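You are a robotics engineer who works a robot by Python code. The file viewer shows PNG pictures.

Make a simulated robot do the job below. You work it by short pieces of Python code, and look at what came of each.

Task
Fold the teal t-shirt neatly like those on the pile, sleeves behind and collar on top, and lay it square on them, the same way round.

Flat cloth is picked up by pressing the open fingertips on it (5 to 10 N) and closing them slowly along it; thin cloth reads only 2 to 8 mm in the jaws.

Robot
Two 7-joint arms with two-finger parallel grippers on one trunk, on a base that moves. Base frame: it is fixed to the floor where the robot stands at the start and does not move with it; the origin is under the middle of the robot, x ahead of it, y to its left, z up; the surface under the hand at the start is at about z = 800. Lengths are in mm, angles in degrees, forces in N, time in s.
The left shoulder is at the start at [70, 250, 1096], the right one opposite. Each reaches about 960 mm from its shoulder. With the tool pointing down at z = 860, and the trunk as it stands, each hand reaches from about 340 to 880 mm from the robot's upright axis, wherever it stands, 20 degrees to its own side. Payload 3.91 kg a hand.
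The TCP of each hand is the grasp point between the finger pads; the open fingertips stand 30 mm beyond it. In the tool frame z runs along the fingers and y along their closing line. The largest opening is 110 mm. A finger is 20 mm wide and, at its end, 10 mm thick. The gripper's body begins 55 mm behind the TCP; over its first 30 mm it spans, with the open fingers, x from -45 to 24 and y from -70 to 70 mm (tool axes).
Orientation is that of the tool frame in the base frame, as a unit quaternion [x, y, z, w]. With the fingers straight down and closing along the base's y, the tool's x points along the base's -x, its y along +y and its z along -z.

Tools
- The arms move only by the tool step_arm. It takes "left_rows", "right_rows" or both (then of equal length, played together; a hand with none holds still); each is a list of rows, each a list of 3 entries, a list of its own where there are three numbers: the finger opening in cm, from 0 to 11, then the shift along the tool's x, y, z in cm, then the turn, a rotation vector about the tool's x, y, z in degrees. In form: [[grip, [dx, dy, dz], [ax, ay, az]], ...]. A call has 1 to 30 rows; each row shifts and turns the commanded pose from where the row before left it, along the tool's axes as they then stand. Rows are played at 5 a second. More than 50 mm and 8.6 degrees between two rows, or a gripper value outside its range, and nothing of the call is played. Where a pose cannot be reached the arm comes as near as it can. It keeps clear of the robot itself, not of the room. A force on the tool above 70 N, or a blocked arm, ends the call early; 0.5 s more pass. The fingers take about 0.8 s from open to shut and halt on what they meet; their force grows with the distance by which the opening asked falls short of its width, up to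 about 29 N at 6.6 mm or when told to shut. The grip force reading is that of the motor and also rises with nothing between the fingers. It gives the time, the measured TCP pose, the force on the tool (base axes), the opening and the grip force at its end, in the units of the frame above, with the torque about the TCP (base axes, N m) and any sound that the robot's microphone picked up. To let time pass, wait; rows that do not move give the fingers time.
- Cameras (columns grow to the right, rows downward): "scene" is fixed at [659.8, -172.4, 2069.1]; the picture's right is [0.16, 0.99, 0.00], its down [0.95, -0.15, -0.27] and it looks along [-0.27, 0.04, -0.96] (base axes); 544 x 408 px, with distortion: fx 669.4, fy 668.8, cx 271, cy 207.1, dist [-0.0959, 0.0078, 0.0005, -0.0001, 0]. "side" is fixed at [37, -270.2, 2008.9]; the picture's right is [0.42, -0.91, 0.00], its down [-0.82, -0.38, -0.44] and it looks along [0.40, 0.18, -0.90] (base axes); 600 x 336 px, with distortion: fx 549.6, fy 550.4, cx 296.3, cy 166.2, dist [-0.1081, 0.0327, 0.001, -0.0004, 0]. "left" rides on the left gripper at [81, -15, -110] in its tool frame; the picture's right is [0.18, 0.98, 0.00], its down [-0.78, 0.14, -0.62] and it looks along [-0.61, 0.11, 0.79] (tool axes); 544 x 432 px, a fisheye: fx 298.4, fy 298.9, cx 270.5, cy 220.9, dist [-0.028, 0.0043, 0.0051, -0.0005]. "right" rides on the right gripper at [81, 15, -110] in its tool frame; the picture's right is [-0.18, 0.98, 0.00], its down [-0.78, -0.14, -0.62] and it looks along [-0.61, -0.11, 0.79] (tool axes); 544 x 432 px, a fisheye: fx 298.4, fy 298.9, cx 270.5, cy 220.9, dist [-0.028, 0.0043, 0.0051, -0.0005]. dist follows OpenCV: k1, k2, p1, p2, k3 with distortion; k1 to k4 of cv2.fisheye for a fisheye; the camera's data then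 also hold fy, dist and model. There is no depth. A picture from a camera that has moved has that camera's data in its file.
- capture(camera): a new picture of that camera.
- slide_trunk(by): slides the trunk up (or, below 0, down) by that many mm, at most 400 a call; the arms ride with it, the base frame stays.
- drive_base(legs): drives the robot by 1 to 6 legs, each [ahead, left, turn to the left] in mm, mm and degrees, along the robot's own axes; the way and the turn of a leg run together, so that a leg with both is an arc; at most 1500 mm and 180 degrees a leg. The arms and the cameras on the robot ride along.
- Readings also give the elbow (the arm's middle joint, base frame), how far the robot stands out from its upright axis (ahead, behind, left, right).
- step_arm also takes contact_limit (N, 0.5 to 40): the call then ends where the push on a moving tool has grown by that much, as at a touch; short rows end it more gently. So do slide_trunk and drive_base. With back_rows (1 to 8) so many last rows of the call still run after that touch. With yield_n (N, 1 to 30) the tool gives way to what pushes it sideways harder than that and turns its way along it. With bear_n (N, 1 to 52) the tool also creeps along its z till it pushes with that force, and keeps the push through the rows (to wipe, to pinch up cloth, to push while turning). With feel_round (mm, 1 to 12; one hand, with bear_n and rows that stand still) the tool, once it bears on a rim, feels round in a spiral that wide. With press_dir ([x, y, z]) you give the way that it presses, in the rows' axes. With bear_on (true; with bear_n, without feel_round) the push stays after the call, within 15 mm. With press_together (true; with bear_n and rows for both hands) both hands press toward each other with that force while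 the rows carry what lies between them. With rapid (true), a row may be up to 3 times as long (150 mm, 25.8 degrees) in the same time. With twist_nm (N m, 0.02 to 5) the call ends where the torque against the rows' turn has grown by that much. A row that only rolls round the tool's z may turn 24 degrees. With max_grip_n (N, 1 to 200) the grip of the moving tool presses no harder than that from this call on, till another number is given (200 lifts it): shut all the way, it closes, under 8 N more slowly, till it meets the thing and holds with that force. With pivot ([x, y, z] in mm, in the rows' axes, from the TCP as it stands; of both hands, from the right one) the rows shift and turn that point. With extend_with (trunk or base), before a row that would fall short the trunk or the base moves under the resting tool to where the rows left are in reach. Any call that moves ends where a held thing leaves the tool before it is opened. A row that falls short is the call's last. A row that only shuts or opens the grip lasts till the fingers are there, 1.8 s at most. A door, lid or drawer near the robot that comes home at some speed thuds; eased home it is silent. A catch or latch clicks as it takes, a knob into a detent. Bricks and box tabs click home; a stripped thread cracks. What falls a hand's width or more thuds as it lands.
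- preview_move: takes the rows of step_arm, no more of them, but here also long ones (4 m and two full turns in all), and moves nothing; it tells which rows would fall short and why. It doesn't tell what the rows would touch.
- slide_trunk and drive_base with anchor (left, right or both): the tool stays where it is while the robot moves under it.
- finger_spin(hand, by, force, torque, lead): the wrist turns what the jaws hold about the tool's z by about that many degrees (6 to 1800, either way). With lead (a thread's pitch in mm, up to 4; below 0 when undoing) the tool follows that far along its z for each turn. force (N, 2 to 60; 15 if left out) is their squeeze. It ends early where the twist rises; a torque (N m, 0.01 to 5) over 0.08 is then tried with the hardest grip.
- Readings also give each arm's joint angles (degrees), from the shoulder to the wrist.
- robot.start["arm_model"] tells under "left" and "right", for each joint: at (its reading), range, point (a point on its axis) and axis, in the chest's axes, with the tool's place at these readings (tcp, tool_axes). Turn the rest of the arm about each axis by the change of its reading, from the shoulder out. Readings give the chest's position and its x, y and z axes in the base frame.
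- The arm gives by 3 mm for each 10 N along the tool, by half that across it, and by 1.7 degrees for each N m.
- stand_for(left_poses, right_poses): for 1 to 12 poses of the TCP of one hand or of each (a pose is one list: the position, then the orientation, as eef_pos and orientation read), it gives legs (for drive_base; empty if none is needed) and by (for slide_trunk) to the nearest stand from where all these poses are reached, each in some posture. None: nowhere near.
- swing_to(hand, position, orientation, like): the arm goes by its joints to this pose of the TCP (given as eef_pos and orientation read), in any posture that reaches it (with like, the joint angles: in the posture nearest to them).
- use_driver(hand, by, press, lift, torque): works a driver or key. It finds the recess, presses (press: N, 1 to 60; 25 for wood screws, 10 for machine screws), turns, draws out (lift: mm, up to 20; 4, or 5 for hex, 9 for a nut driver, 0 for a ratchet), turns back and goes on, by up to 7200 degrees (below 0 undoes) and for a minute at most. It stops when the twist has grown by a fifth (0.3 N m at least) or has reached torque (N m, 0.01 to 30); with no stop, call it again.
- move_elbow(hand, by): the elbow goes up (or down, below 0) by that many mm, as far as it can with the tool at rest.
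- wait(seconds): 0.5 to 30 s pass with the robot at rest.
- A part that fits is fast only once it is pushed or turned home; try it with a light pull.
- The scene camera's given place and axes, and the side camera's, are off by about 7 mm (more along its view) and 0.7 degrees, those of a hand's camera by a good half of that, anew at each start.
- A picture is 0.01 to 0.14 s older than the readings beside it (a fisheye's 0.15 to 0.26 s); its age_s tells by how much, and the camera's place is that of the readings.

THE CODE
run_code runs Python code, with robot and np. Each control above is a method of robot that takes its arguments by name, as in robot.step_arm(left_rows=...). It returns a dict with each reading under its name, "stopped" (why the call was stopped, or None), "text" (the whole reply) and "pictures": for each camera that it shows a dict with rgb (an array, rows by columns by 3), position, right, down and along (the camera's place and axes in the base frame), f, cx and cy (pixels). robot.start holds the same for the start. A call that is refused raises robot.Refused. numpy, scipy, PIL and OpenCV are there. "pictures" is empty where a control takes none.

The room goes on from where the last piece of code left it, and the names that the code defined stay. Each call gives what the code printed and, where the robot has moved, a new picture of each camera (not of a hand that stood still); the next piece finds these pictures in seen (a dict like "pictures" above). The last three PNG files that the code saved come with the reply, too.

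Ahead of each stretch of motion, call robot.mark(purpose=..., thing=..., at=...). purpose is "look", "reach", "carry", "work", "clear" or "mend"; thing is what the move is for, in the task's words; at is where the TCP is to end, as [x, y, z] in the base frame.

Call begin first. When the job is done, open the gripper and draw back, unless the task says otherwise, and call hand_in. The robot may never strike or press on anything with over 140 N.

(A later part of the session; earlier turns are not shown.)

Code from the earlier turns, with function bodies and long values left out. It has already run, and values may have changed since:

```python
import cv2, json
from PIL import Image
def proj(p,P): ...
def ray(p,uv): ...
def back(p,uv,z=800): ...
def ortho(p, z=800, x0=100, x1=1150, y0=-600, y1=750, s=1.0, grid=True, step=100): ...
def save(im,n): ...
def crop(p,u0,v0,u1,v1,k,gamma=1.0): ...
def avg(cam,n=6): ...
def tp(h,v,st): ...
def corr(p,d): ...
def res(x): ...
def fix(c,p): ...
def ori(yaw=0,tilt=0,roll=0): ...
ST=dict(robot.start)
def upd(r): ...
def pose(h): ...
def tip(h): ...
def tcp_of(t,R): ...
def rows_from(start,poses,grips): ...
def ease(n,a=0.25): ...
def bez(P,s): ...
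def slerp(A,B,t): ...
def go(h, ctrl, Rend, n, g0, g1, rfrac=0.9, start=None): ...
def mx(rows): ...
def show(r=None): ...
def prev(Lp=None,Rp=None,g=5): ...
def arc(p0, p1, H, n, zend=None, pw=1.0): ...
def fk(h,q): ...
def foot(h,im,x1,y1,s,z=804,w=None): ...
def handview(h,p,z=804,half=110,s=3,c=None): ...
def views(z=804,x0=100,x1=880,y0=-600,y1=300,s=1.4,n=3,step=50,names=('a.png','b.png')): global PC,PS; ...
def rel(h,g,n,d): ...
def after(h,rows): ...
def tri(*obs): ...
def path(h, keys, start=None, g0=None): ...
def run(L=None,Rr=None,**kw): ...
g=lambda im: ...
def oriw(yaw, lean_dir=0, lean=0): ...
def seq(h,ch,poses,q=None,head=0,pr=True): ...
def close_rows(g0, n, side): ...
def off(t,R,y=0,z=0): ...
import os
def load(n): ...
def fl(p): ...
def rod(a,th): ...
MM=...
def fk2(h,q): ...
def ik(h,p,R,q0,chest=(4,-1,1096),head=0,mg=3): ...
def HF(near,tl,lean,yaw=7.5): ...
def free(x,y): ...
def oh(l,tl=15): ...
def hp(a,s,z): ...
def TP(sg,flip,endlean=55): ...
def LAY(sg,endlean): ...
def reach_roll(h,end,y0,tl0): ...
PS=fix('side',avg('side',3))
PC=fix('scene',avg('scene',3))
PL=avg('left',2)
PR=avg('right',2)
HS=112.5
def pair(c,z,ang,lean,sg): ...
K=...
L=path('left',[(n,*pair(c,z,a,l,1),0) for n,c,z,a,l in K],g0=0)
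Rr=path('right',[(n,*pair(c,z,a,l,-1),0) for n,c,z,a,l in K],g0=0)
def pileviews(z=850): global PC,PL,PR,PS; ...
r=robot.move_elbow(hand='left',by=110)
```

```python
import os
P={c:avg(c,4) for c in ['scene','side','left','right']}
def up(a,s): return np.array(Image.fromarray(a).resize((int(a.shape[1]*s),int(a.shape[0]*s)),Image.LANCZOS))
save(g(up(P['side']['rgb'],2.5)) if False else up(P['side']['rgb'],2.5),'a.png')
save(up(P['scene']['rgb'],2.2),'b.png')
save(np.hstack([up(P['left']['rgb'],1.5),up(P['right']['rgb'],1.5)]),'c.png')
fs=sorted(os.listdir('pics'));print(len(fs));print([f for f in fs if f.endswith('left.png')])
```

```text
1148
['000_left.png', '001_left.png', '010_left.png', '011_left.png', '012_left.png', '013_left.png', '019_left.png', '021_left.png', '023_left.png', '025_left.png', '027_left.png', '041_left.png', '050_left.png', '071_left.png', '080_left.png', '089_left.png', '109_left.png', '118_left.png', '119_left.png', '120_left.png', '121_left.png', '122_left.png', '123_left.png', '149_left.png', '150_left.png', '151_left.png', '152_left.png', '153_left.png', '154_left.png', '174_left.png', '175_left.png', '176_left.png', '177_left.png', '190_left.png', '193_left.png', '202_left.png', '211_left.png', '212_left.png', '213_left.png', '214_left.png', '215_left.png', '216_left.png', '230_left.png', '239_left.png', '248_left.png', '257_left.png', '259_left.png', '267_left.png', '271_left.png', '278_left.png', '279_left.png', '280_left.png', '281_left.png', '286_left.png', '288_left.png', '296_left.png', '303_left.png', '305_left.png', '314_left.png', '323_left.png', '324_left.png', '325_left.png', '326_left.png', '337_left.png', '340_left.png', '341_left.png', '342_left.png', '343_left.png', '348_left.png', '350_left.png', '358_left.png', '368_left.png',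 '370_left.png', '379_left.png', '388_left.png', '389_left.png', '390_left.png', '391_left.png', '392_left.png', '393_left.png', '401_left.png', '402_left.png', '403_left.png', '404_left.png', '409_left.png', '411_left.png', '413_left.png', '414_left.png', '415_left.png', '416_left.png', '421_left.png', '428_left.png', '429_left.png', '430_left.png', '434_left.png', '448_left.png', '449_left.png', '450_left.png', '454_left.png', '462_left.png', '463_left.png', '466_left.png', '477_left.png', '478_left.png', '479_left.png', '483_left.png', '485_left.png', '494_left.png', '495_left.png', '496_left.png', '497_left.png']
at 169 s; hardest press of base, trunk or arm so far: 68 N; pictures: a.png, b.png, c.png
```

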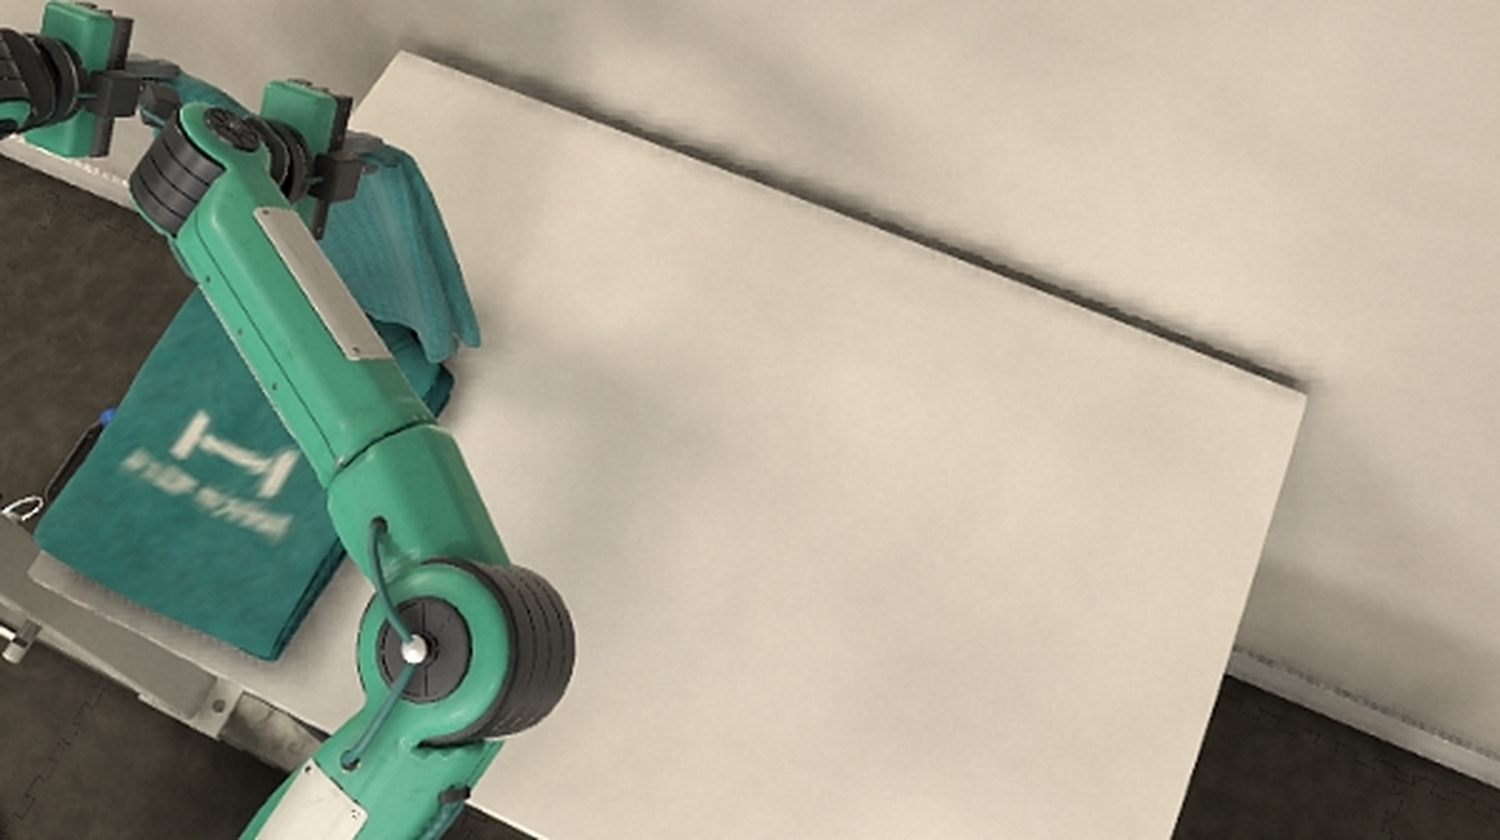

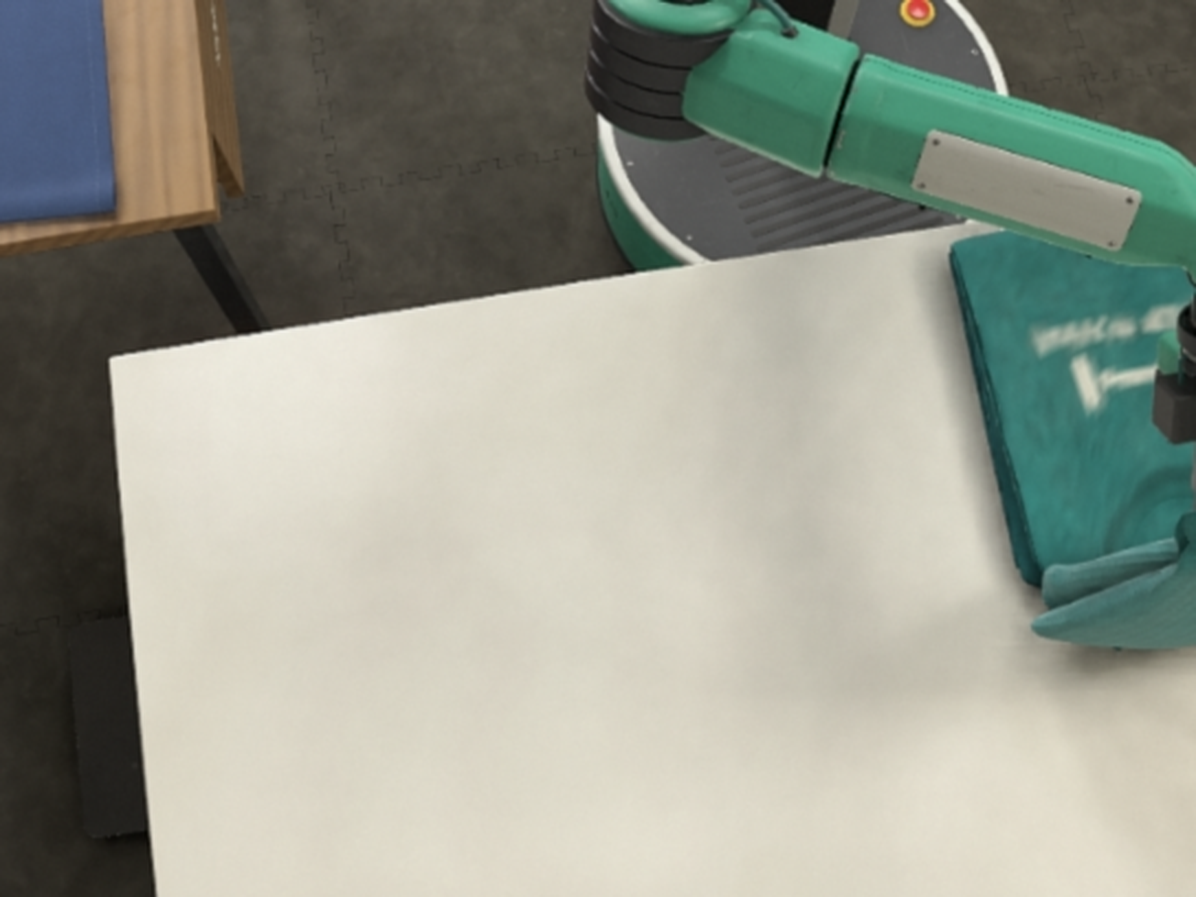

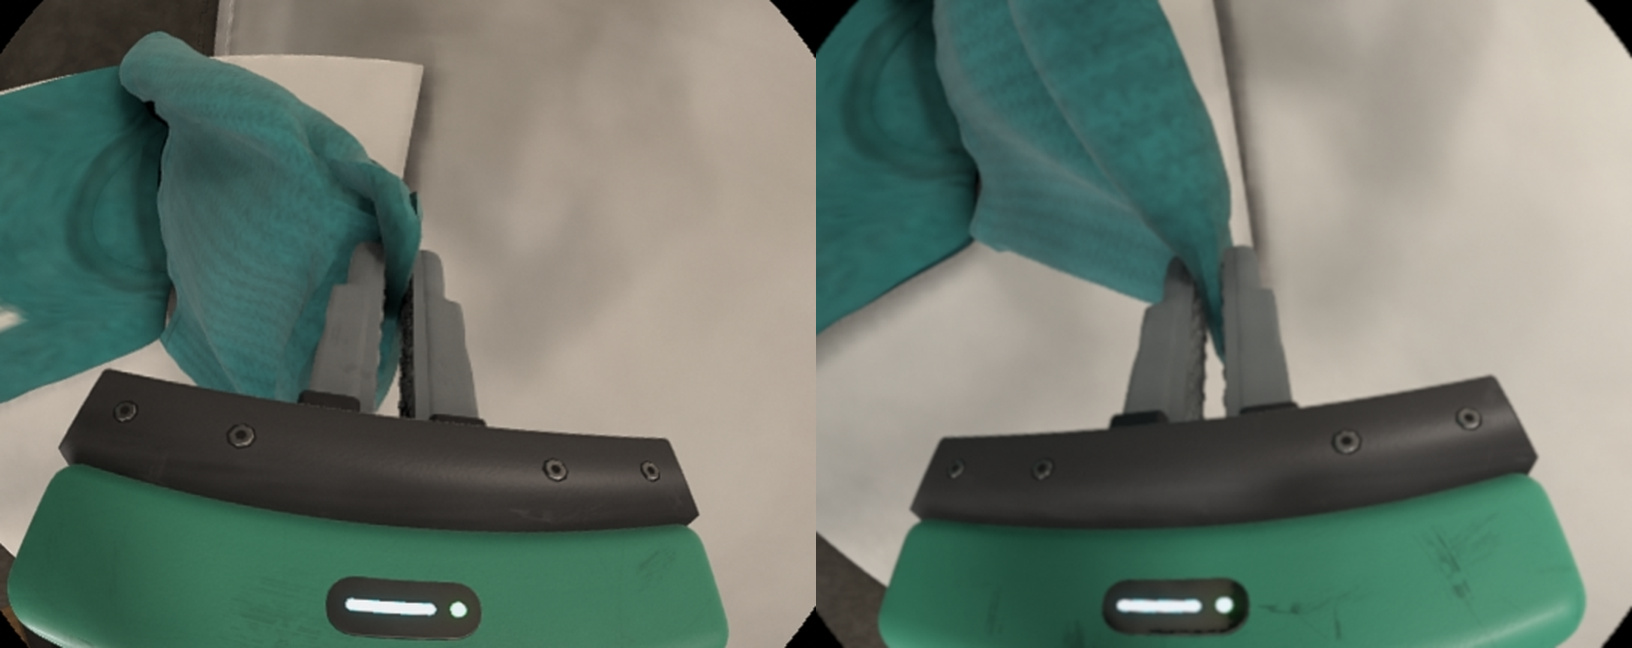

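```python
names=sorted(set(f[:-4] for f in fs if f.endswith('.png')))
tg=np.array([[150,750,1200],[150,750,800],[150,750,400],[150,750,0],[150,1000,0]],float)
res=[]
for n in names:
    if n.endswith('left') or n.endswith('right'):
        try: p=json.load(open('pics/'+n+'.json'))
        except Exception as e: continue
        p={k:(np.array(v) if isinstance(v,list) else v) for k,v in p.items()}
        d=tg-p['position'];d/=np.linalg.norm(d,axis=1)[:,None]
        th=np.degrees(np.arccos(d@p['along']))
        ph=np.arctan2(d@p['down'],d@p['right'])
        u=270+298*np.radians(th)*np.cos(ph);v=221+298*np.radians(th)*np.sin(ph)
        ok=(u>0)&(u<544)&(v>0)&(v<300)
        if ok.any(): res.append((n,ok.astype(int),np.round(p['position']),np.round(u),np.round(v)))
for r in res: print(*r)
```

```text
000_left [0 0 0 0 1] [ 555.   56. 1224.] [772. 621. 516. 453. 495.] [ 69.  -1. -16. -15.  10.]
001_left [0 0 0 0 1] [ 555.   56. 1224.] [772. 621. 516. 453. 495.] [ 69.  -1. -16. -15.  10.]
010_left [0 0 0 0 1] [ 555.   56. 1224.] [772. 621. 516. 453. 495.] [ 69.  -1. -16. -15.  10.]
011_left [0 0 0 0 1] [ 555.   56. 1224.] [772. 621. 516. 453. 495.] [ 69.  -1. -16. -15.  10.]
012_left [0 0 0 0 1] [ 555.   56. 1224.] [772. 621. 516. 453. 495.] [ 69.  -1. -16. -15.  10.]
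013_left [0 0 0 0 1] [ 555.   56. 1224.] [772. 621. 516. 453. 495.] [ 69.  -1. -16. -15.  10.]
019_left [0 0 0 0 1] [ 555.   56. 1224.] [772. 621. 516. 453. 495.] [ 69.  -1. -16. -15.  10.]
021_left [0 0 0 0 1] [ 555.   56. 1224.] [772. 621. 516. 453. 495.] [ 69.  -1. -16. -15.  10.]
149_left [0 0 0 1 1] [261.  17. 994.] [777. 684. 570. 492. 533.] [349. 159.  60.  19.  48.]
150_left [0 0 0 1 1] [261.  17. 994.] [777. 684. 570. 492. 533.] [349. 159.  60.  19.  48.]
151_left [0 0 0 1 1] [261.  17. 994.] [777. 684. 570. 492. 533.] [349. 159.  60.  19.  48.]
152_left [0 0 0 1 1] [261.  17. 994.] [777. 684. 570. 492. 533.] [349. 159.  60.  19.  48.]
153_left [0 0 0 1 1] [261.  17. 994.] [777. 684. 570. 492. 533.] [349. 159.  60.  19.  48.]
154_left [0 0 0 1 1] [261.  17. 994.] [777. 684. 570. 492. 533.] [349. 159.  60.  19.  48.]
174_left [0 0 0 1 1] [ 311. -147.  988.] [394. 378. 356. 338. 339.] [548. 419. 310. 236. 273.]
175_left [0 0 0 1 1] [ 311. -147.  988.] [394. 378. 356. 338. 339.] [548. 419. 310. 236. 273.]
176_left [0 0 0 1 1] [ 311. -147.  988.] [394. 378. 356. 338. 339.] [548. 419. 310. 236. 273.]
177_left [0 0 0 1 1] [ 311. -147.  988.] [394. 378. 356. 338. 339.] [548. 419. 310. 236. 273.]
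190_left [0 0 0 1 1] [ 311. -147.  988.] [394. 378. 356. 338. 339.] [548. 419. 310. 236. 273.]
193_left [0 0 0 1 1] [ 289. -142.  954.] [432. 413. 385. 361. 365.] [552. 421. 309. 233. 270.]
202_left [0 0 0 1 1] [ 580.  -95. 1170.] [733. 634. 546. 484. 510.] [252. 150.  95.  67. 101.]
211_left [0 0 0 1 0] [ 668.  -59. 1030.] [803. 710. 608. 531. 558.] [263. 120.  42.   7.  48.]
212_left [0 0 0 1 0] [ 668.  -59. 1030.] [803. 710. 608. 531. 558.] [263. 120.  42.   7.  48.]
213_left [0 0 0 1 0] [ 668.  -59. 1030.] [803. 710. 608. 531. 558.] [263. 120.  42.   7.  48.]
214_left [0 0 0 1 0] [ 668.  -59. 1030.] [803. 710. 608. 531. 558.] [263. 120.  42.   7.  48.]
215_left [0 0 0 1 0] [ 668.  -59. 1030.] [803. 710. 608. 531. 558.] [263. 120.  42.   7.  48.]
216_left [0 0 0 1 0] [ 668.  -59. 1030.] [803. 710. 608. 531. 558.] [263. 120.  42.   7.  48.]
230_left [0 0 1 1 1] [ 415. -109.  975.] [651. 606. 539. 482. 499.] [425. 277. 169. 106. 145.]
239_left [0 0 1 1 1] [379. -98. 945.] [638. 599. 535. 479. 496.] [449. 297. 183. 115. 155.]
248_left [0 0 1 1 1] [ 392. -146.  952.] [510. 486. 448. 413. 418.] [504. 372. 262. 189. 227.]
257_left [0 0 0 1 1] [ 344.  -82. 1054.] [713. 640. 554. 489. 518.] [351. 198. 105.  58.  92.]
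259_left [0 0 0 1 1] [ 344.  -82. 1054.] [713. 640. 554. 489. 518.] [351. 198. 105.  58.  92.]
267_left [0 0 1 1 1] [ 193. -182. 1054.] [656. 603. 537. 482. 509.] [387. 248. 153.  97. 126.]
271_left [0 0 1 1 1] [ 194. -180. 1054.] [656. 604. 537. 482. 509.] [387. 249. 153.  97. 126.]
401_left [0 0 0 1 0] [ 684. -114.  990.] [-180. -110.  -30.   35.   -2.] [366. 248. 167. 120. 113.]
402_left [0 0 0 1 0] [ 684. -114.  990.] [-180. -110.  -30.   35.   -2.] [366. 248. 167. 120. 113.]
403_left [0 0 0 1 0] [ 684. -114.  990.] [-180. -110.  -30.   35.   -2.] [366. 248. 167. 120. 113.]
404_left [0 0 0 1 0] [ 684. -114.  990.] [-180. -110.  -30.   35.   -2.] [366. 248. 167. 120. 113.]
405_right [0 0 0 1 1] [ 467. -172.  990.] [-142.  -79.   -5.   55.   20.] [406. 283. 195. 142. 151.]
406_right [0 0 0 1 1] [ 467. -172.  990.] [-142.  -79.   -5.   55.   20.] [406. 283. 195. 142. 151.]
407_right [0 0 0 1 1] [ 467. -172.  990.] [-142.  -79.   -5.   55.   20.] [406. 283. 195. 142. 151.]
408_right [0 0 0 1 1] [ 467. -172.  990.] [-142.  -79.   -5.   55.   20.] [406. 283. 195. 142. 151.]
409_left [0 0 0 1 0] [ 684. -114.  990.] [-180. -110.  -30.   35.   -2.] [366. 248. 167. 120. 113.]
409_right [0 0 0 1 1] [ 467. -172.  990.] [-142.  -79.   -5.   55.   20.] [406. 283. 195. 142. 151.]
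411_left [0 0 0 1 0] [ 684. -108.  952.] [-184. -116.  -36.   31.   -6.] [380. 259. 174. 124. 117.]
411_right [0 0 0 1 1] [ 467. -172.  948.] [-146.  -86.  -12.   50.   15.] [419. 294. 202. 146. 155.]
413_left [0 0 0 1 1] [ 683. -107.  953.] [-170.  -90.   -3.   66.   29.] [342. 236. 161. 118. 109.]
414_left [0 0 0 1 1] [ 683. -107.  953.] [-170.  -90.   -3.   66.   29.] [342. 236. 161. 118. 109.]
415_left [0 0 0 1 1] [ 683. -107.  953.] [-170.  -90.   -3.   66.   29.] [342. 236. 161. 118. 109.]
416_left [0 0 0 1 1] [ 683. -107.  953.] [-170.  -90.   -3.   66.   29.] [342. 236. 161. 118. 109.]
417_right [0 0 1 1 1] [ 466. -170.  945.] [-132.  -62.   18.   83.   46.] [383. 267. 182. 130. 137.]
418_right [0 0 1 1 1] [ 466. -170.  945.] [-132.  -62.   18.   83.   46.] [383. 267. 182. 130. 137.]
419_right [0 0 1 1 1] [ 466. -170.  945.] [-132.  -62.   18.   83.   46.] [383. 267. 182. 130. 137.]
420_right [0 0 1 1 1] [ 466. -170.  945.] [-132.  -62.   18.   83.   46.] [383. 267. 182. 130. 137.]
421_left [0 0 0 1 1] [ 683. -107.  953.] [-170.  -90.   -3.   66.   29.] [342. 235. 161. 118. 109.]
421_right [0 0 1 1 1] [ 466. -170.  945.] [-132.  -62.   18.   83.   46.] [383. 267. 182. 130. 137.]
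451_right [0 0 0 1 0] [ 378.  369. 1338.] [-191.  -52.    6.   35.   25.] [-160.  -57.  -11.   12.  -39.]
452_right [0 0 0 1 0] [ 378.  369. 1338.] [-191.  -52.    6.   35.   25.] [-160.  -57.  -11.   12.  -39.]
453_right [0 0 0 1 0] [ 378.  369. 1338.] [-191.  -52.    6.   35.   25.] [-160.  -57.  -11.   12.  -39.]
454_right [0 0 0 1 0] [ 378.  369. 1338.] [-191.  -52.    6.   35.   25.] [-160.  -57.  -11.   12.  -39.]
464_right [0 0 0 1 0] [ 378.  369. 1338.] [-191.  -52.    6.   35.   25.] [-160.  -57.  -11.   12.  -39.]
465_right [0 0 0 1 0] [ 378.  369. 1338.] [-191.  -52.    6.   35.   25.] [-160.  -57.  -11.   12.  -39.]
466_right [0 0 0 1 0] [ 378.  369. 1338.] [-191.  -52.    6.   35.   25.] [-160.  -57.  -11.   12.  -39.]
at 169 s; hardest press of base, trunk or arm so far: 68 N; pictures: none, as the robot has not moved
```

```python
def gam(a,gm=0.6): return (255*(a/255.)**gm).astype(np.uint8)
A=load('248_left');B=load('174_left');C=load('239_left');D=load('267_left');E=load('417_right');F=load('421_left')
save(np.hstack([up(gam(A['rgb']),1.8),up(gam(B['rgb']),1.8)]),'a.png')
save(np.hstack([up(gam(C['rgb']),1.8),up(gam(D['rgb']),1.8)]),'b.png')
save(np.hstack([up(gam(E['rgb']),1.8),up(gam(F['rgb']),1.8)]),'c.png')
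```

```text
at 169 s; hardest press of base, trunk or arm so far: 68 N; pictures: a.png, b.png, c.png
```

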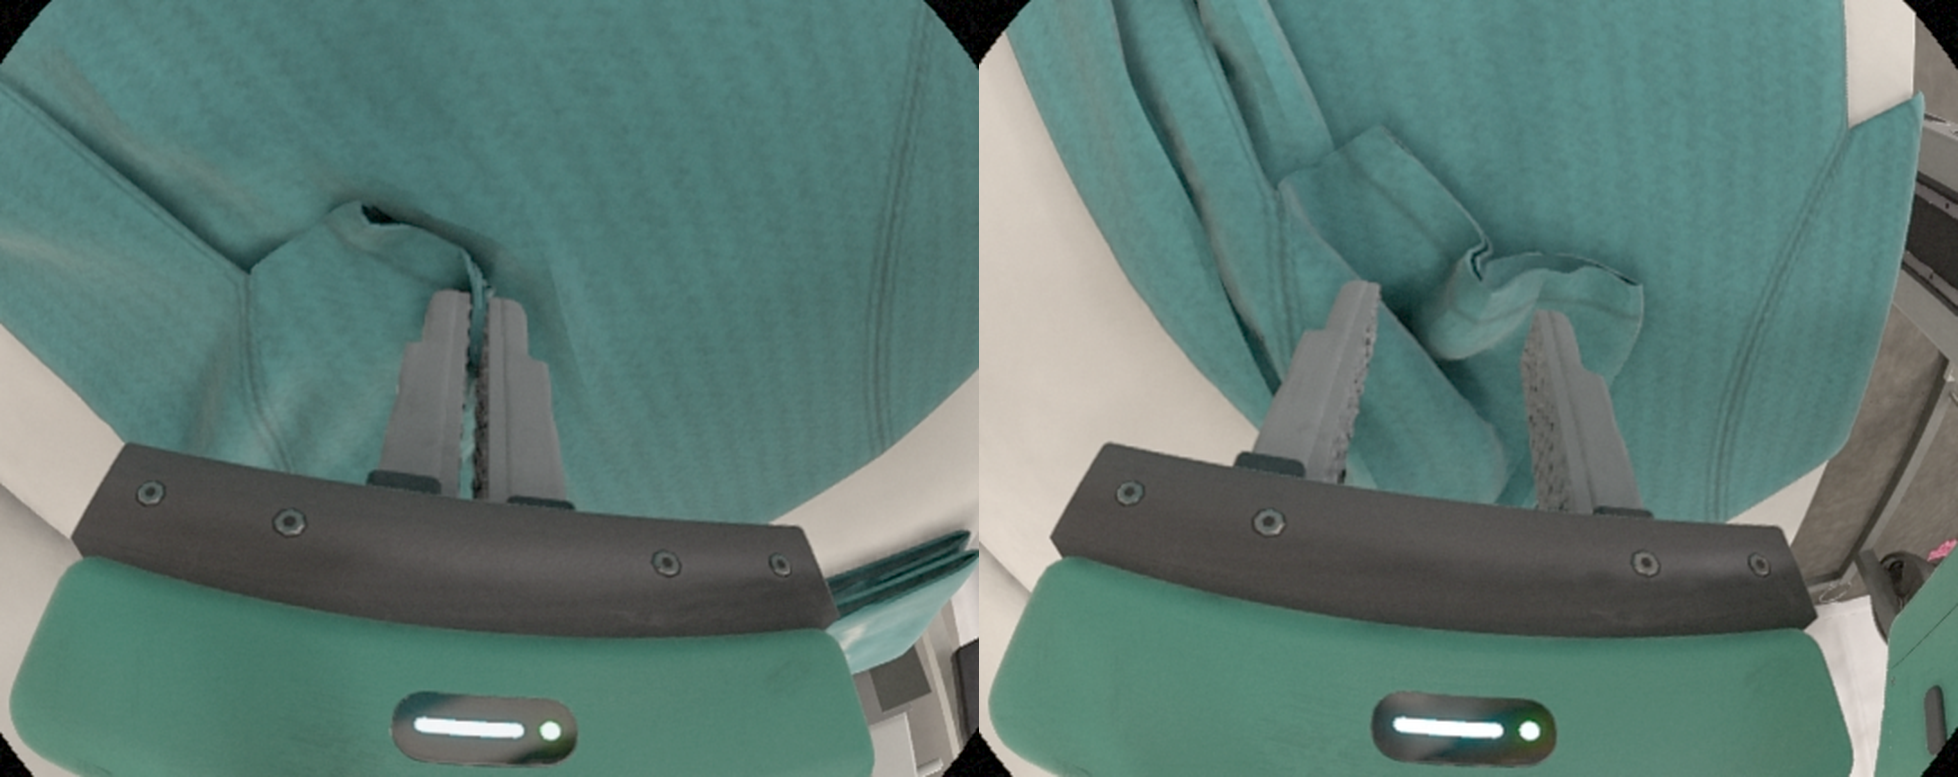

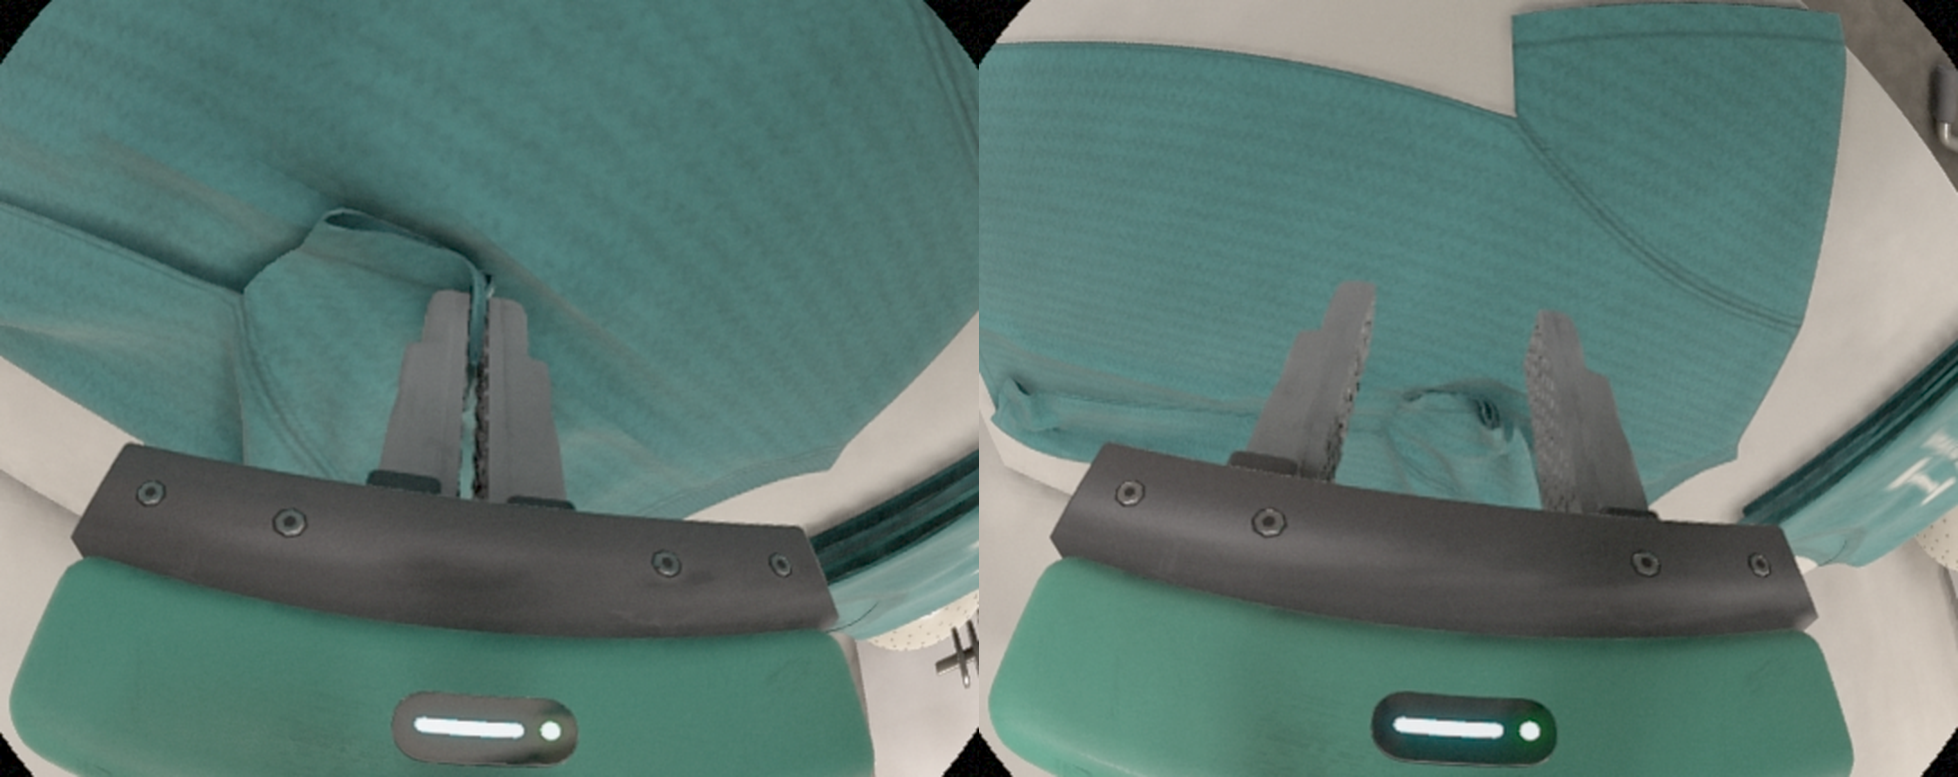

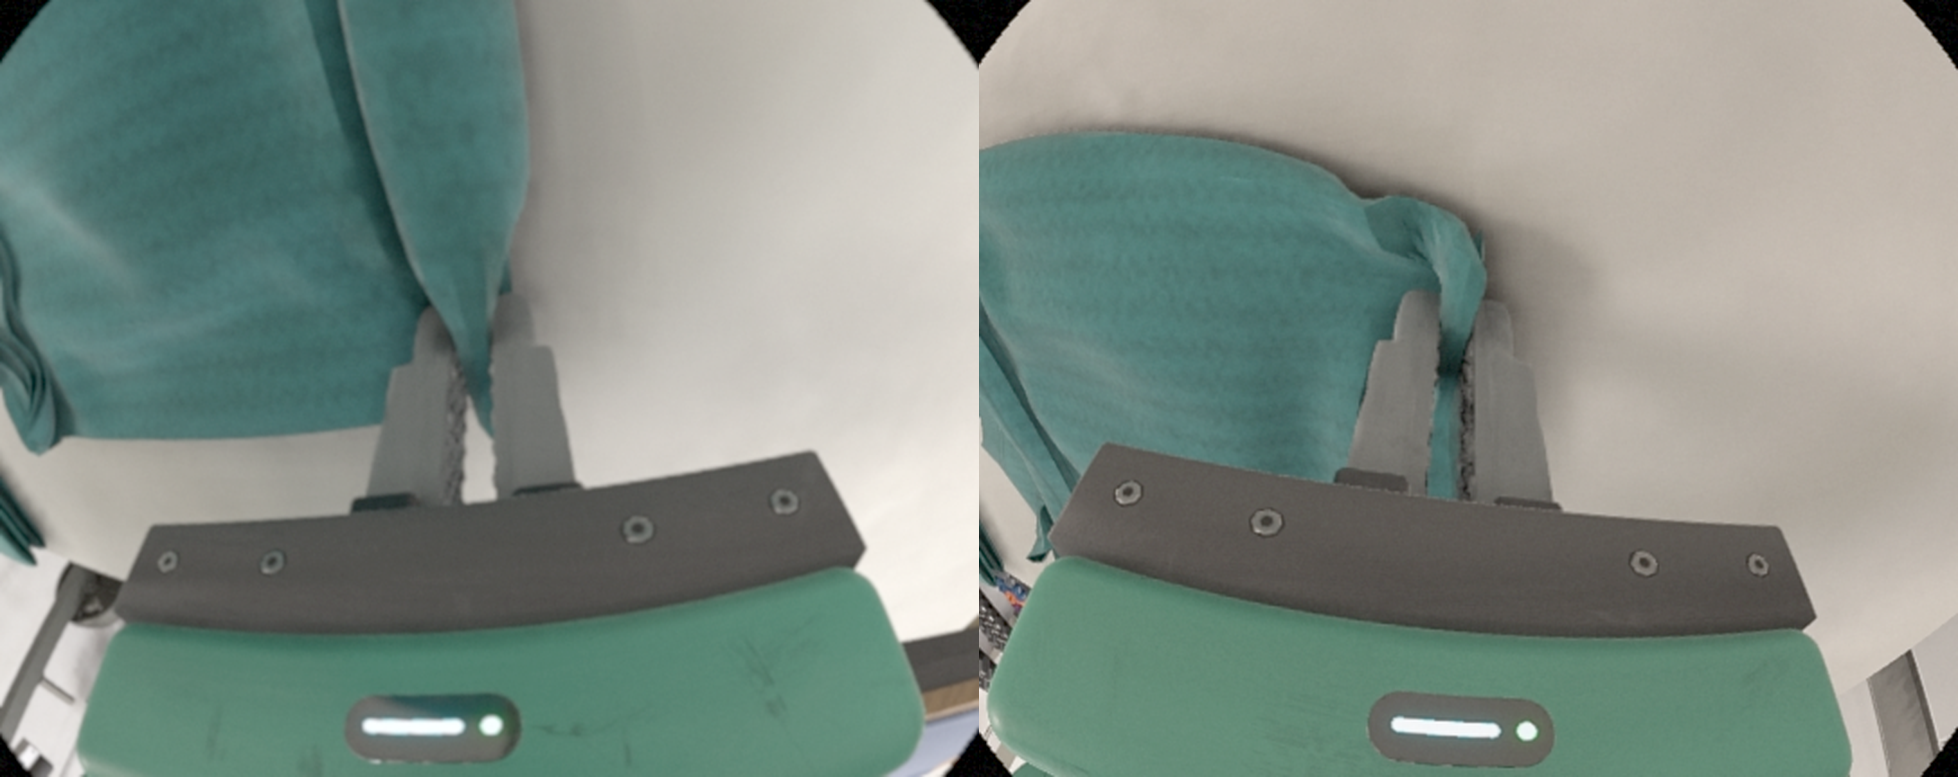

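```python
from PIL import ImageDraw
S0=load('000_side');C0=load('000_scene')
S1=P['side']
def ov(p,box,s,lines,gm=0.6):
    im=Image.fromarray(gam(p['rgb'],gm)).crop(box);im=im.resize((int(im.width*s),int(im.height*s)),Image.LANCZOS);d=ImageDraw.Draw(im)
    for L,c in lines:
        uv=(proj(p,L)+0.5-np.array(box[:2]))*s
        uv=uv[np.abs(uv).max(1)<3000]
        if len(uv)>1:d.line([tuple(a) for a in uv],fill=c,width=1)
    return np.array(im)
def post(x,y,z0=0,z1=1300): return np.c_[np.full(20,x),np.full(20,y),np.linspace(z0,z1,20)]
save(np.hstack([ov(S0,(0,120,180,336),4.5,[]),ov(S1,(0,120,180,336),4.5,[])]),'a.png')
save(up(gam(C0['rgb']),2.2),'b.png')
print(np.round(back(S1,np.array([[88,282],[80,290],[97,272],[78,280],[90,270]]),0)))
q=np.array(ST['left_joint angles']);ch=np.array(ST['chest position'])
print(np.round(ik('left',*pose('left'),q,ch,10.6)[2]))
print(np.round(ik('right',*pose('right'),np.array(ST['right_joint angles']),ch,10.6)[2]))
```

```text
[[165. 650.   0.]
 [126. 661.   0.]
 [213. 640.   0.]
 [155. 689.   0.]
 [208. 669.   0.]]
[[-267.  477. 1094.]
 [-281.  552. 1094.]
 [-180.  602. 1134.]
 [  65.  702. 1229.]
 [ 167.  643. 1251.]
 [ 360.  485. 1285.]
 [ 397.  485. 1244.]]
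[[-203.  134. 1094.]
 [-189.   60. 1094.]
 [ -85.   26. 1142.]
 [ 166.  -35. 1254.]
 [ 241.   58. 1267.]
 [ 367.  276. 1279.]
 [ 404.  276. 1238.]]
at 169 s; hardest press of base, trunk or arm so far: 68 N; pictures: a.png, b.png
```

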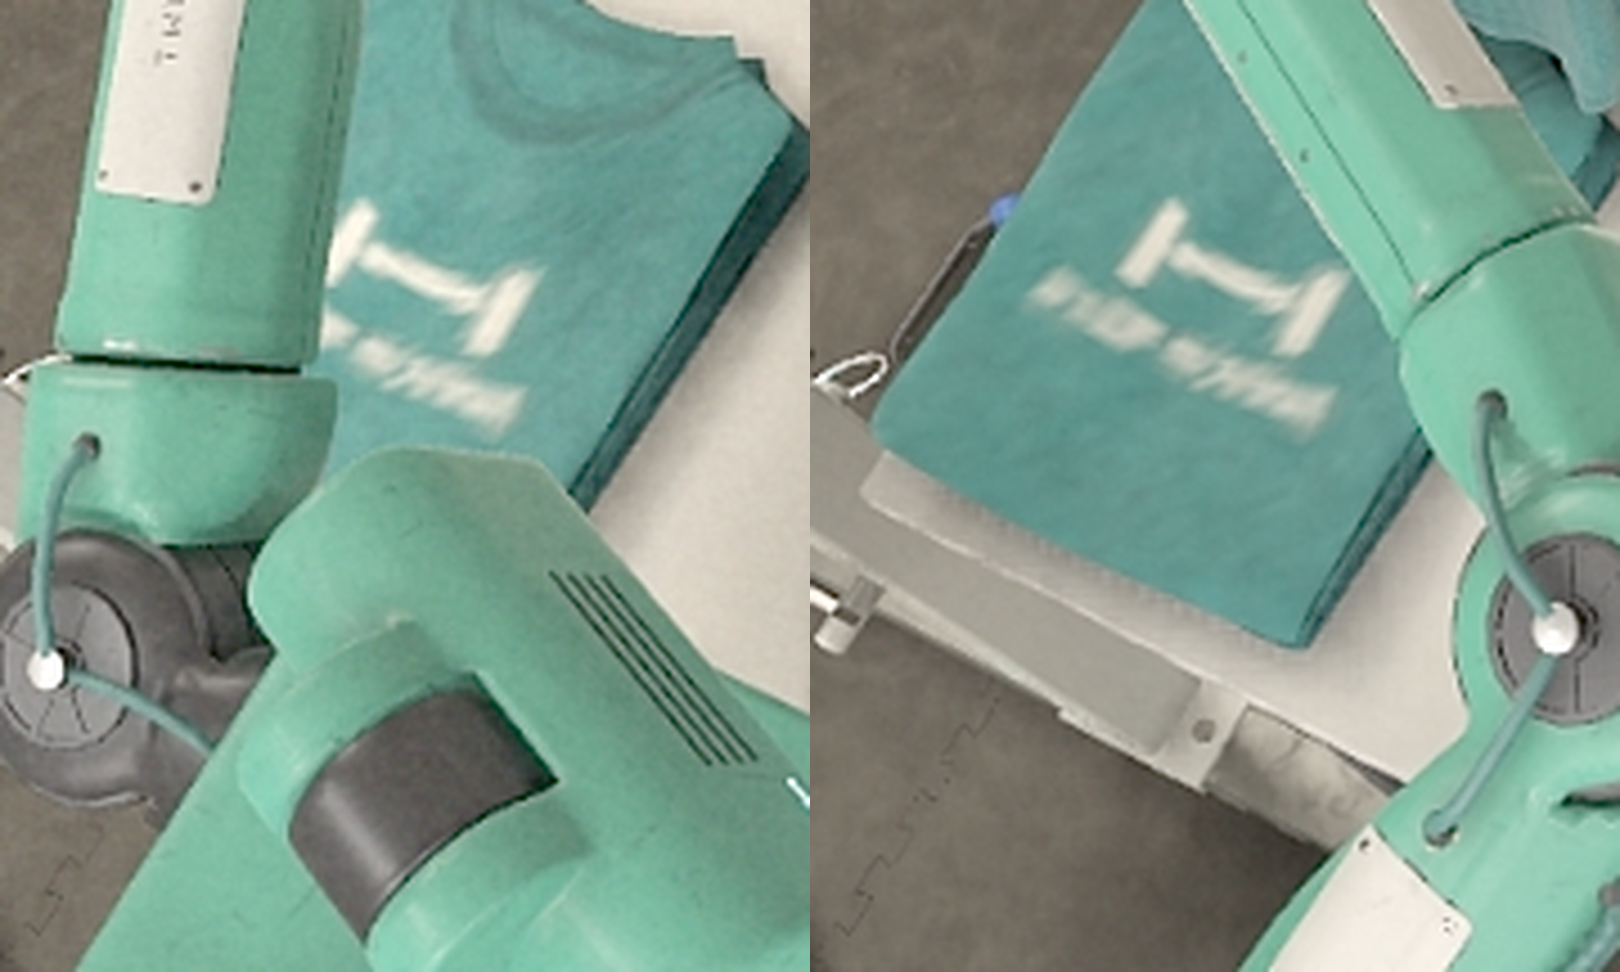

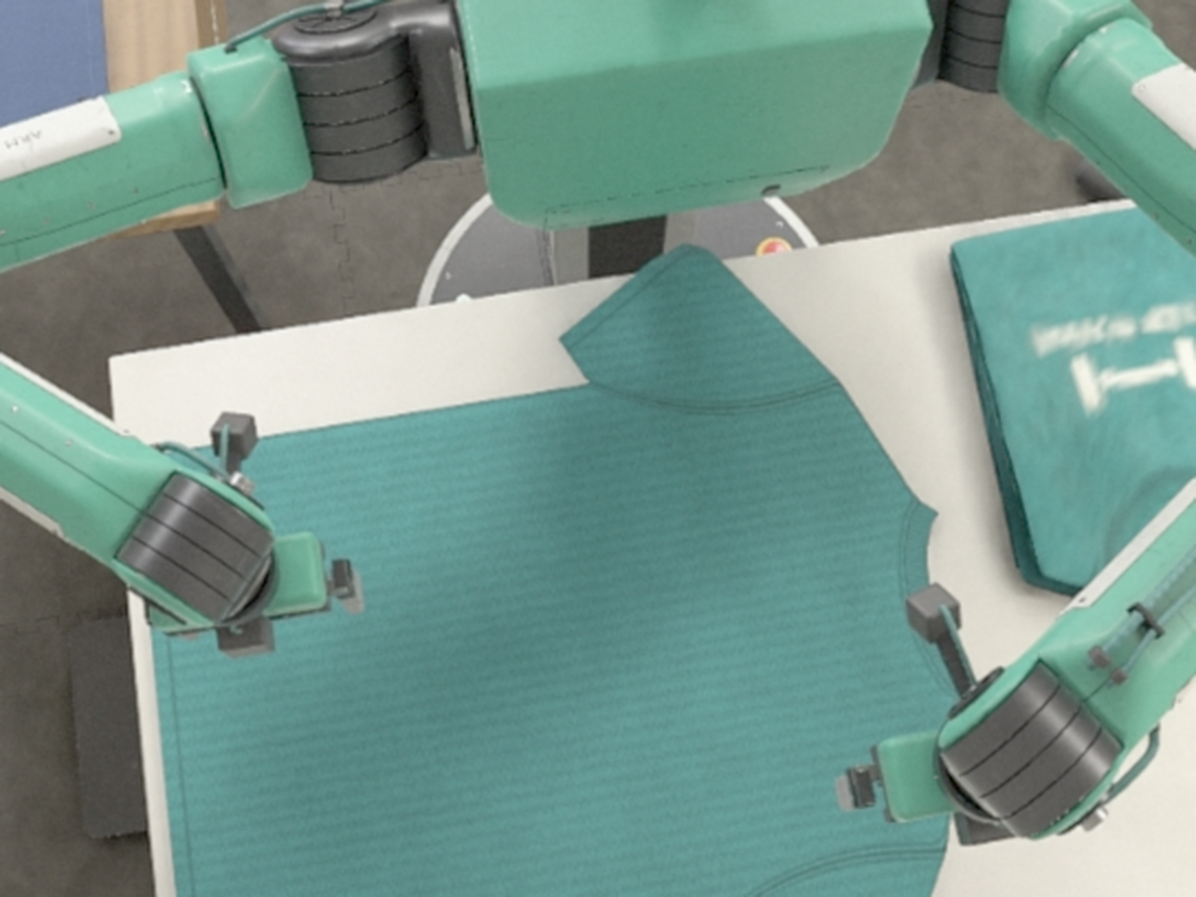

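```python
try: print(tri([S1,C0],[(6,262),(500,84)]))
except Exception as e: print(e)
KEYS=[((505,398),1108,43),((445,397),1096,45),((362,396),1033,49),((278,394),948,55),((206,393),880,62),((180,394),853,66),((120,394),860,66)]
def dense(K,n=3):
    out=[]
    for a,b in zip(K[:-1],K[1:]):
        for s in np.arange(n)/n:
            out.append((np.array(a[0])*(1-s)+np.array(b[0])*s,a[1]*(1-s)+b[1]*s,a[2]*(1-s)+b[2]*s))
    out.append(K[-1]);return out
DK=dense(KEYS)
def sim(bx,by,hd,dz,K=DK,qL=None,qR=None,pr=False):
    b0=np.array([-297,299,10.4]);b1=np.array([bx,by,hd]);res={}
    for h,sg,q in(('left',1,qL),('right',-1,qR)):
        q=np.array(ST[h+'_joint angles']) if q is None else q;p,R=pose(h);em=0;tr=[]
        for s in np.linspace(0,1,6)[1:]:
            b=b0+(b1-b0)*s;q,e,pts=ik(h,p,R,q,np.array([b[0],b[1],1094]),b[2]);em=max(em,e)
        for s in np.linspace(0,1,4)[1:]:
            q,e,pts=ik(h,p,R,q,np.array([bx,by,1094+dz*s]),hd);em=max(em,e)
        tr.append((q,e,pts))
        tr+=seq(h,np.array([bx,by,1094+dz]),[pair(c,z,91.5,l,sg) for c,z,l in K],q,hd,False)
        res[h]=(max(em,max(t[1] for t in tr)),tr)
        if pr:
            for t in tr[:1]+tr[1::3]:print(h[0],np.round(t[0]).astype(int),round(t[1],1),'elb',np.round(t[2][3]),'wr',np.round(t[2][5]))
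    return res
out=[]
for bx in(-380,-300,-230):
  for by in(200,100,0,-80):
    for hd in(0,10,20,30,40):
      for dz in(0,200):
        r=sim(bx,by,hd,dz,dense(KEYS,1))
        if max(r['left'][0],r['right'][0])<2:
            out.append((round(max(t[2][3][1] for t in r['left'][1])),bx,by,hd,dz,round(min(t[2][3][2] for t in r['left'][1])),round(min(t[2][3][2] for t in r['right'][1]))))
for o in sorted(out)[:40]:print(o)
```

```text
float() argument must be a string or a real number, not 'dict'
(608, -230, 0, 40, 200, 1064, 1183)
(632, -230, 0, 40, 0, 1007, 1180)
(637, -300, 0, 20, 200, 1112, 1163)
(658, -300, 0, 20, 0, 1051, 1156)
(701, -300, 100, 30, 200, 1090, 1172)
(727, -300, 100, 20, 200, 1123, 1174)
(728, -230, 100, 40, 0, 1011, 1201)
(742, -300, 100, 10, 200, 1165, 1180)
(746, -300, 100, 30, 0, 1026, 1166)
(747, -230, 100, 30, 0, 1030, 1191)
(757, -300, 100, 20, 0, 1045, 1166)
(796, -380, 200, 10, 200, 1138, 1215)
(804, -300, 200, 0, 200, 1165, 1193)
(810, -300, 200, 10, 200, 1141, 1179)
(826, -300, 200, 30, 0, 1044, 1180)
(831, -380, 200, 10, 0, 1059, 1151)
at 169 s; hardest press of base, trunk or arm so far: 68 N; pictures: none, as the robot has not moved
```

```python
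print(tri((S1,(6,262)),(C0,(494,84))))
out=[]
for bx in(-320,-280,-240,-200,-160):
  for by in(20,-30,-80,-120):
    for hd in(15,25,35,45):
      for dz in(0,150):
        r=sim(bx,by,hd,dz,dense(KEYS,1))
        if max(r['left'][0],r['right'][0])<2:
            mg=min(min((np.minimum(t[0]-MM[h]['rg'][:,0],MM[h]['rg'][:,1]-t[0])).min() for t in r[h][1]) for h in('left','right'))
            out.append((round(max(t[2][3][1] for t in r['left'][1])),bx,by,hd,dz,round(min(t[2][3][2] for t in r['left'][1])),round(min(t[2][3][2] for t in r['right'][1])),round(mg)))
for o in sorted(out)[:60]:print(o)
```

```text
(array([ 82.4, 446. , 786.3]), 44.3)
(580, -200, -30, 45, 150, 1051, 1191, 3)
(600, -240, -30, 35, 150, 1061, 1179, 3)
(612, -280, -30, 25, 150, 1082, 1151, 3)
(612, -240, -30, 35, 0, 1018, 1163, 3)
(625, -280, -30, 25, 0, 1040, 1149, 3)
(627, -200, 20, 45, 150, 1046, 1202, 3)
(641, -200, 20, 45, 0, 1001, 1196, 3)
(646, -240, 20, 35, 150, 1063, 1181, 3)
(658, -280, 20, 25, 150, 1090, 1172, 3)
(661, -240, 20, 35, 0, 1017, 1175, 3)
(669, -320, 20, 15, 150, 1126, 1153, 3)
(674, -280, 20, 25, 0, 1038, 1166, 3)
(680, -320, 20, 15, 0, 1062, 1152, 3)
at 169 s; hardest press of base, trunk or arm so far: 68 N; pictures: none, as the robot has not moved
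```

```python
for a in[(-240,-30,35,150),(-280,20,25,150),(-200,20,45,150),(-260,0,30,300)]:
    print(a);r=sim(*a,pr=True)
```

```text
(-240, -30, 35, 150)
l [ 93   4 -89  37  92 -50 -93] 0.1 elb [  -8.  452. 1264.] wr [ 360.  485. 1285.]
l [ 91   6 -89  37  92 -49 -93] 0.0 elb [ -15.  461. 1256.] wr [ 352.  507. 1270.]
l [ 92  20 -93  62  85 -45 -78] 0.0 elb [ -83.  529. 1258.] wr [ 287.  505. 1253.]
l [ 89  34 -98  83  68 -36 -61] 0.0 elb [-166.  579. 1234.] wr [ 193.  504. 1179.]
l [ 76  45 -96  97  40 -28 -44] 0.1 elb [-250.  599. 1170.] wr [  95.  502. 1076.]
l [ 54  53 -83 102  13 -21 -32] 0.1 elb [-335.  585. 1095.] wr [  9. 500. 985.]
l [ 40  54 -72 102   0 -16 -27] 0.0 elb [-371.  565. 1057.] wr [-24. 501. 944.]
l [ 32  61 -66 109  -5 -15 -24] 0.0 elb [-429.  562. 1072.] wr [-84. 501. 951.]
r [ 108   20 -114   78 -113   77    6] 0.0 elb [ 326.  -85. 1354.] wr [ 367.  275. 1279.]
r [ 107   19 -114   78 -114   77    7] 0.2 elb [ 325.  -78. 1350.] wr [ 358.  281. 1267.]
r [ 108   18 -115   88 -117   82   17] 0.0 elb [ 321.  -73. 1356.] wr [ 292.  280. 1250.]
r [ 104   13 -118   98 -123   88   33] 0.0 elb [ 313.  -36. 1333.] wr [ 199.  279. 1176.]
r [  96    3 -123  101 -129   97   49] 0.0 elb [ 287.   29. 1277.] wr [ 101.  277. 1073.]
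r [  86   -8 -129   97 -133  106   60] 0.0 elb [ 238.   87. 1210.] wr [ 15. 275. 982.]
r [  82  -13 -132   92 -135  109   63] 0.0 elb [ 211.  107. 1178.] wr [-18. 276. 941.]
r [  83  -20 -133   93 -128  112   68] 0.0 elb [ 171.  138. 1185.] wr [-78. 276. 948.]
(-280, 20, 25, 150)
l [ 94  15 -93  48  86 -49 -79] 0.0 elb [  -9.  518. 1273.] wr [ 360.  485. 1285.]
l [ 93  17 -93  49  86 -48 -79] 0.0 elb [ -18.  530. 1266.] wr [ 352.  507. 1270.]
l [ 94  29 -97  70  78 -45 -65] 0.0 elb [ -75.  586. 1270.] wr [ 287.  505. 1253.]
l [  90   41 -100   90   59  -38  -47] 0.0 elb [-148.  634. 1243.] wr [ 193.  504. 1179.]
l [ 76  52 -97 104  28 -34 -28] 0.0 elb [-225.  658. 1178.] wr [  95.  502. 1076.]
l [ 54  59 -87 109  -4 -29 -11] 0.1 elb [-302.  654. 1115.] wr [  9. 500. 985.]
l [ 42  60 -79 109 -21 -27  -1] 0.0 elb [-335.  644. 1086.] wr [-24. 501. 944.]
l [ 35  68 -76 116 -28 -27   4] 0.0 elb [-386.  647. 1107.] wr [-84. 501. 951.]
r [ 105   12 -112   68 -112   71   -4] 0.0 elb [ 259.  -74. 1342.] wr [ 367.  275. 1279.]
r [ 105   11 -112   68 -113   71   -2] 0.2 elb [ 259.  -69. 1338.] wr [ 358.  281. 1267.]
r [ 106   12 -114   81 -117   76    9] 0.0 elb [ 258.  -75. 1349.] wr [ 292.  280. 1250.]
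r [ 104    9 -118   93 -125   82   27] 0.0 elb [ 256.  -53. 1331.] wr [ 199.  279. 1176.]
r [  96    1 -123   99 -134   91   44] 0.0 elb [ 241.    3. 1279.] wr [ 101.  277. 1073.]
r [  87   -9 -130   97 -139  101   55] 0.0 elb [ 206.   60. 1214.] wr [ 15. 275. 982.]
r [  83  -14 -133   94 -141  105   58] 0.0 elb [ 184.   82. 1183.] wr [-18. 276. 941.]
r [  80  -18 -131   96 -139  112   61] 0.0 elb [ 162.  102. 1171.] wr [-78. 276. 948.]
(-200, 20, 45, 150)
l [ 93  -6 -90  42  89 -50 -86] 0.1 elb [ -10.  483. 1268.] wr [ 360.  485. 1285.]
l [ 92  -4 -90  43  89 -49 -86] 0.0 elb [ -18.  494. 1260.] wr [ 352.  507. 1270.]
l [ 93   9 -94  65  82 -44 -72] 0.0 elb [ -80.  556. 1265.] wr [ 287.  505. 1253.]
l [ 89  22 -99  87  64 -37 -54] 0.0 elb [-158.  606. 1238.] wr [ 193.  504. 1179.]
l [ 76  34 -97 100  35 -32 -39] 0.0 elb [-244.  626. 1161.] wr [  95.  502. 1076.]
l [ 57  43 -88 106  10 -25 -31] 0.0 elb [-333.  609. 1079.] wr [  9. 500. 985.]
l [ 46  45 -81 105  -2 -20 -28] 0.0 elb [-371.  588. 1042.] wr [-24. 501. 944.]
l [ 41  53 -78 113  -5 -19 -27] 0.0 elb [-430.  583. 1055.] wr [-84. 501. 951.]
r [ 114   42 -117  102 -117   85   15] 0.0 elb [ 405.  -84. 1362.] wr [ 367.  275. 1279.]
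r [ 113   40 -118  102 -118   85   17] 0.2 elb [ 405.  -75. 1359.] wr [ 358.  281. 1267.]
r [ 112   38 -118  110 -119   90   27] 0.0 elb [ 402.  -56. 1362.] wr [ 292.  280. 1250.]
r [ 106   29 -120  118 -124   98   44] 0.0 elb [ 395.    8. 1335.] wr [ 199.  279. 1176.]
r [  95   16 -124  118 -129  108   62] 0.0 elb [ 363.  101. 1266.] wr [ 101.  277. 1073.]
r [  88   -1 -133  112 -126  112   77] 0.0 elb [ 287.  190. 1218.] wr [ 15. 275. 982.]
r [  86  -10 -139  107 -122  112   83] 0.0 elb [ 241.  224. 1201.] wr [-18. 276. 941.]
r [  87  -19 -138  106 -112  112   89] 0.0 elb [ 183.  256. 1210.] wr [-78. 276. 948.]
(-260, 0, 30, 300)
l [ 82   9 -94  41  85 -38 -85] 0.1 elb [  -6.  482. 1342.] wr [ 360.  485. 1285.]
l [ 81  10 -93  40  86 -37 -87] 0.0 elb [ -13.  489. 1333.] wr [ 352.  506. 1270.]
l [ 82  22 -99  62  74 -33 -68] 0.0 elb [ -70.  552. 1342.] wr [ 287.  505. 1253.]
l [  76   34 -100   79   47  -27  -46] 0.1 elb [-143.  595. 1306.] wr [ 193.  504. 1179.]
l [ 55  42 -88  87  16 -23 -31] 0.1 elb [-233.  598. 1219.] wr [  95.  502. 1076.]
l [ 29  44 -66  87 -12 -14 -23] 0.1 elb [-325.  557. 1136.] wr [  9. 500. 985.]
l [ 16  40 -51  84 -24  -6 -23] 0.0 elb [-362.  514. 1094.] wr [-24. 501. 944.]
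l [  7  45 -44  92 -26  -5 -23] 0.0 elb [-421.  510. 1104.] wr [-84. 501. 951.]
r [  95   15 -118   71 -122   67   11] 0.0 elb [ 302.  -60. 1422.] wr [ 367.  275. 1279.]
r [  94   14 -119   71 -123   67   12] 0.2 elb [ 300.  -53. 1416.] wr [ 358.  281. 1267.]
r [  95   13 -120   81 -127   73   22] 0.0 elb [ 298.  -49. 1419.] wr [ 292.  280. 1250.]
r [  90    8 -124   88 -136   80   37] 0.0 elb [ 286.  -16. 1382.] wr [ 199.  279. 1176.]
r [  79   -1 -129   86 -144   89   50] 0.0 elb [ 248.   33. 1310.] wr [ 101.  277. 1073.]
r [  68  -10 -135   78 -149   97   57] 0.0 elb [ 189.   71. 1237.] wr [ 15. 275. 982.]
r [  62  -14 -139   72 -151  100   59] 0.0 elb [ 155.   82. 1205.] wr [-18. 276. 941.]
r [  60  -18 -138   74 -150  106   60] 0.0 elb [ 130.   95. 1195.] wr [-78. 276. 948.]
at 169 s; hardest press of base, trunk or arm so far: 68 N; pictures: none, as the robot has not moved
```

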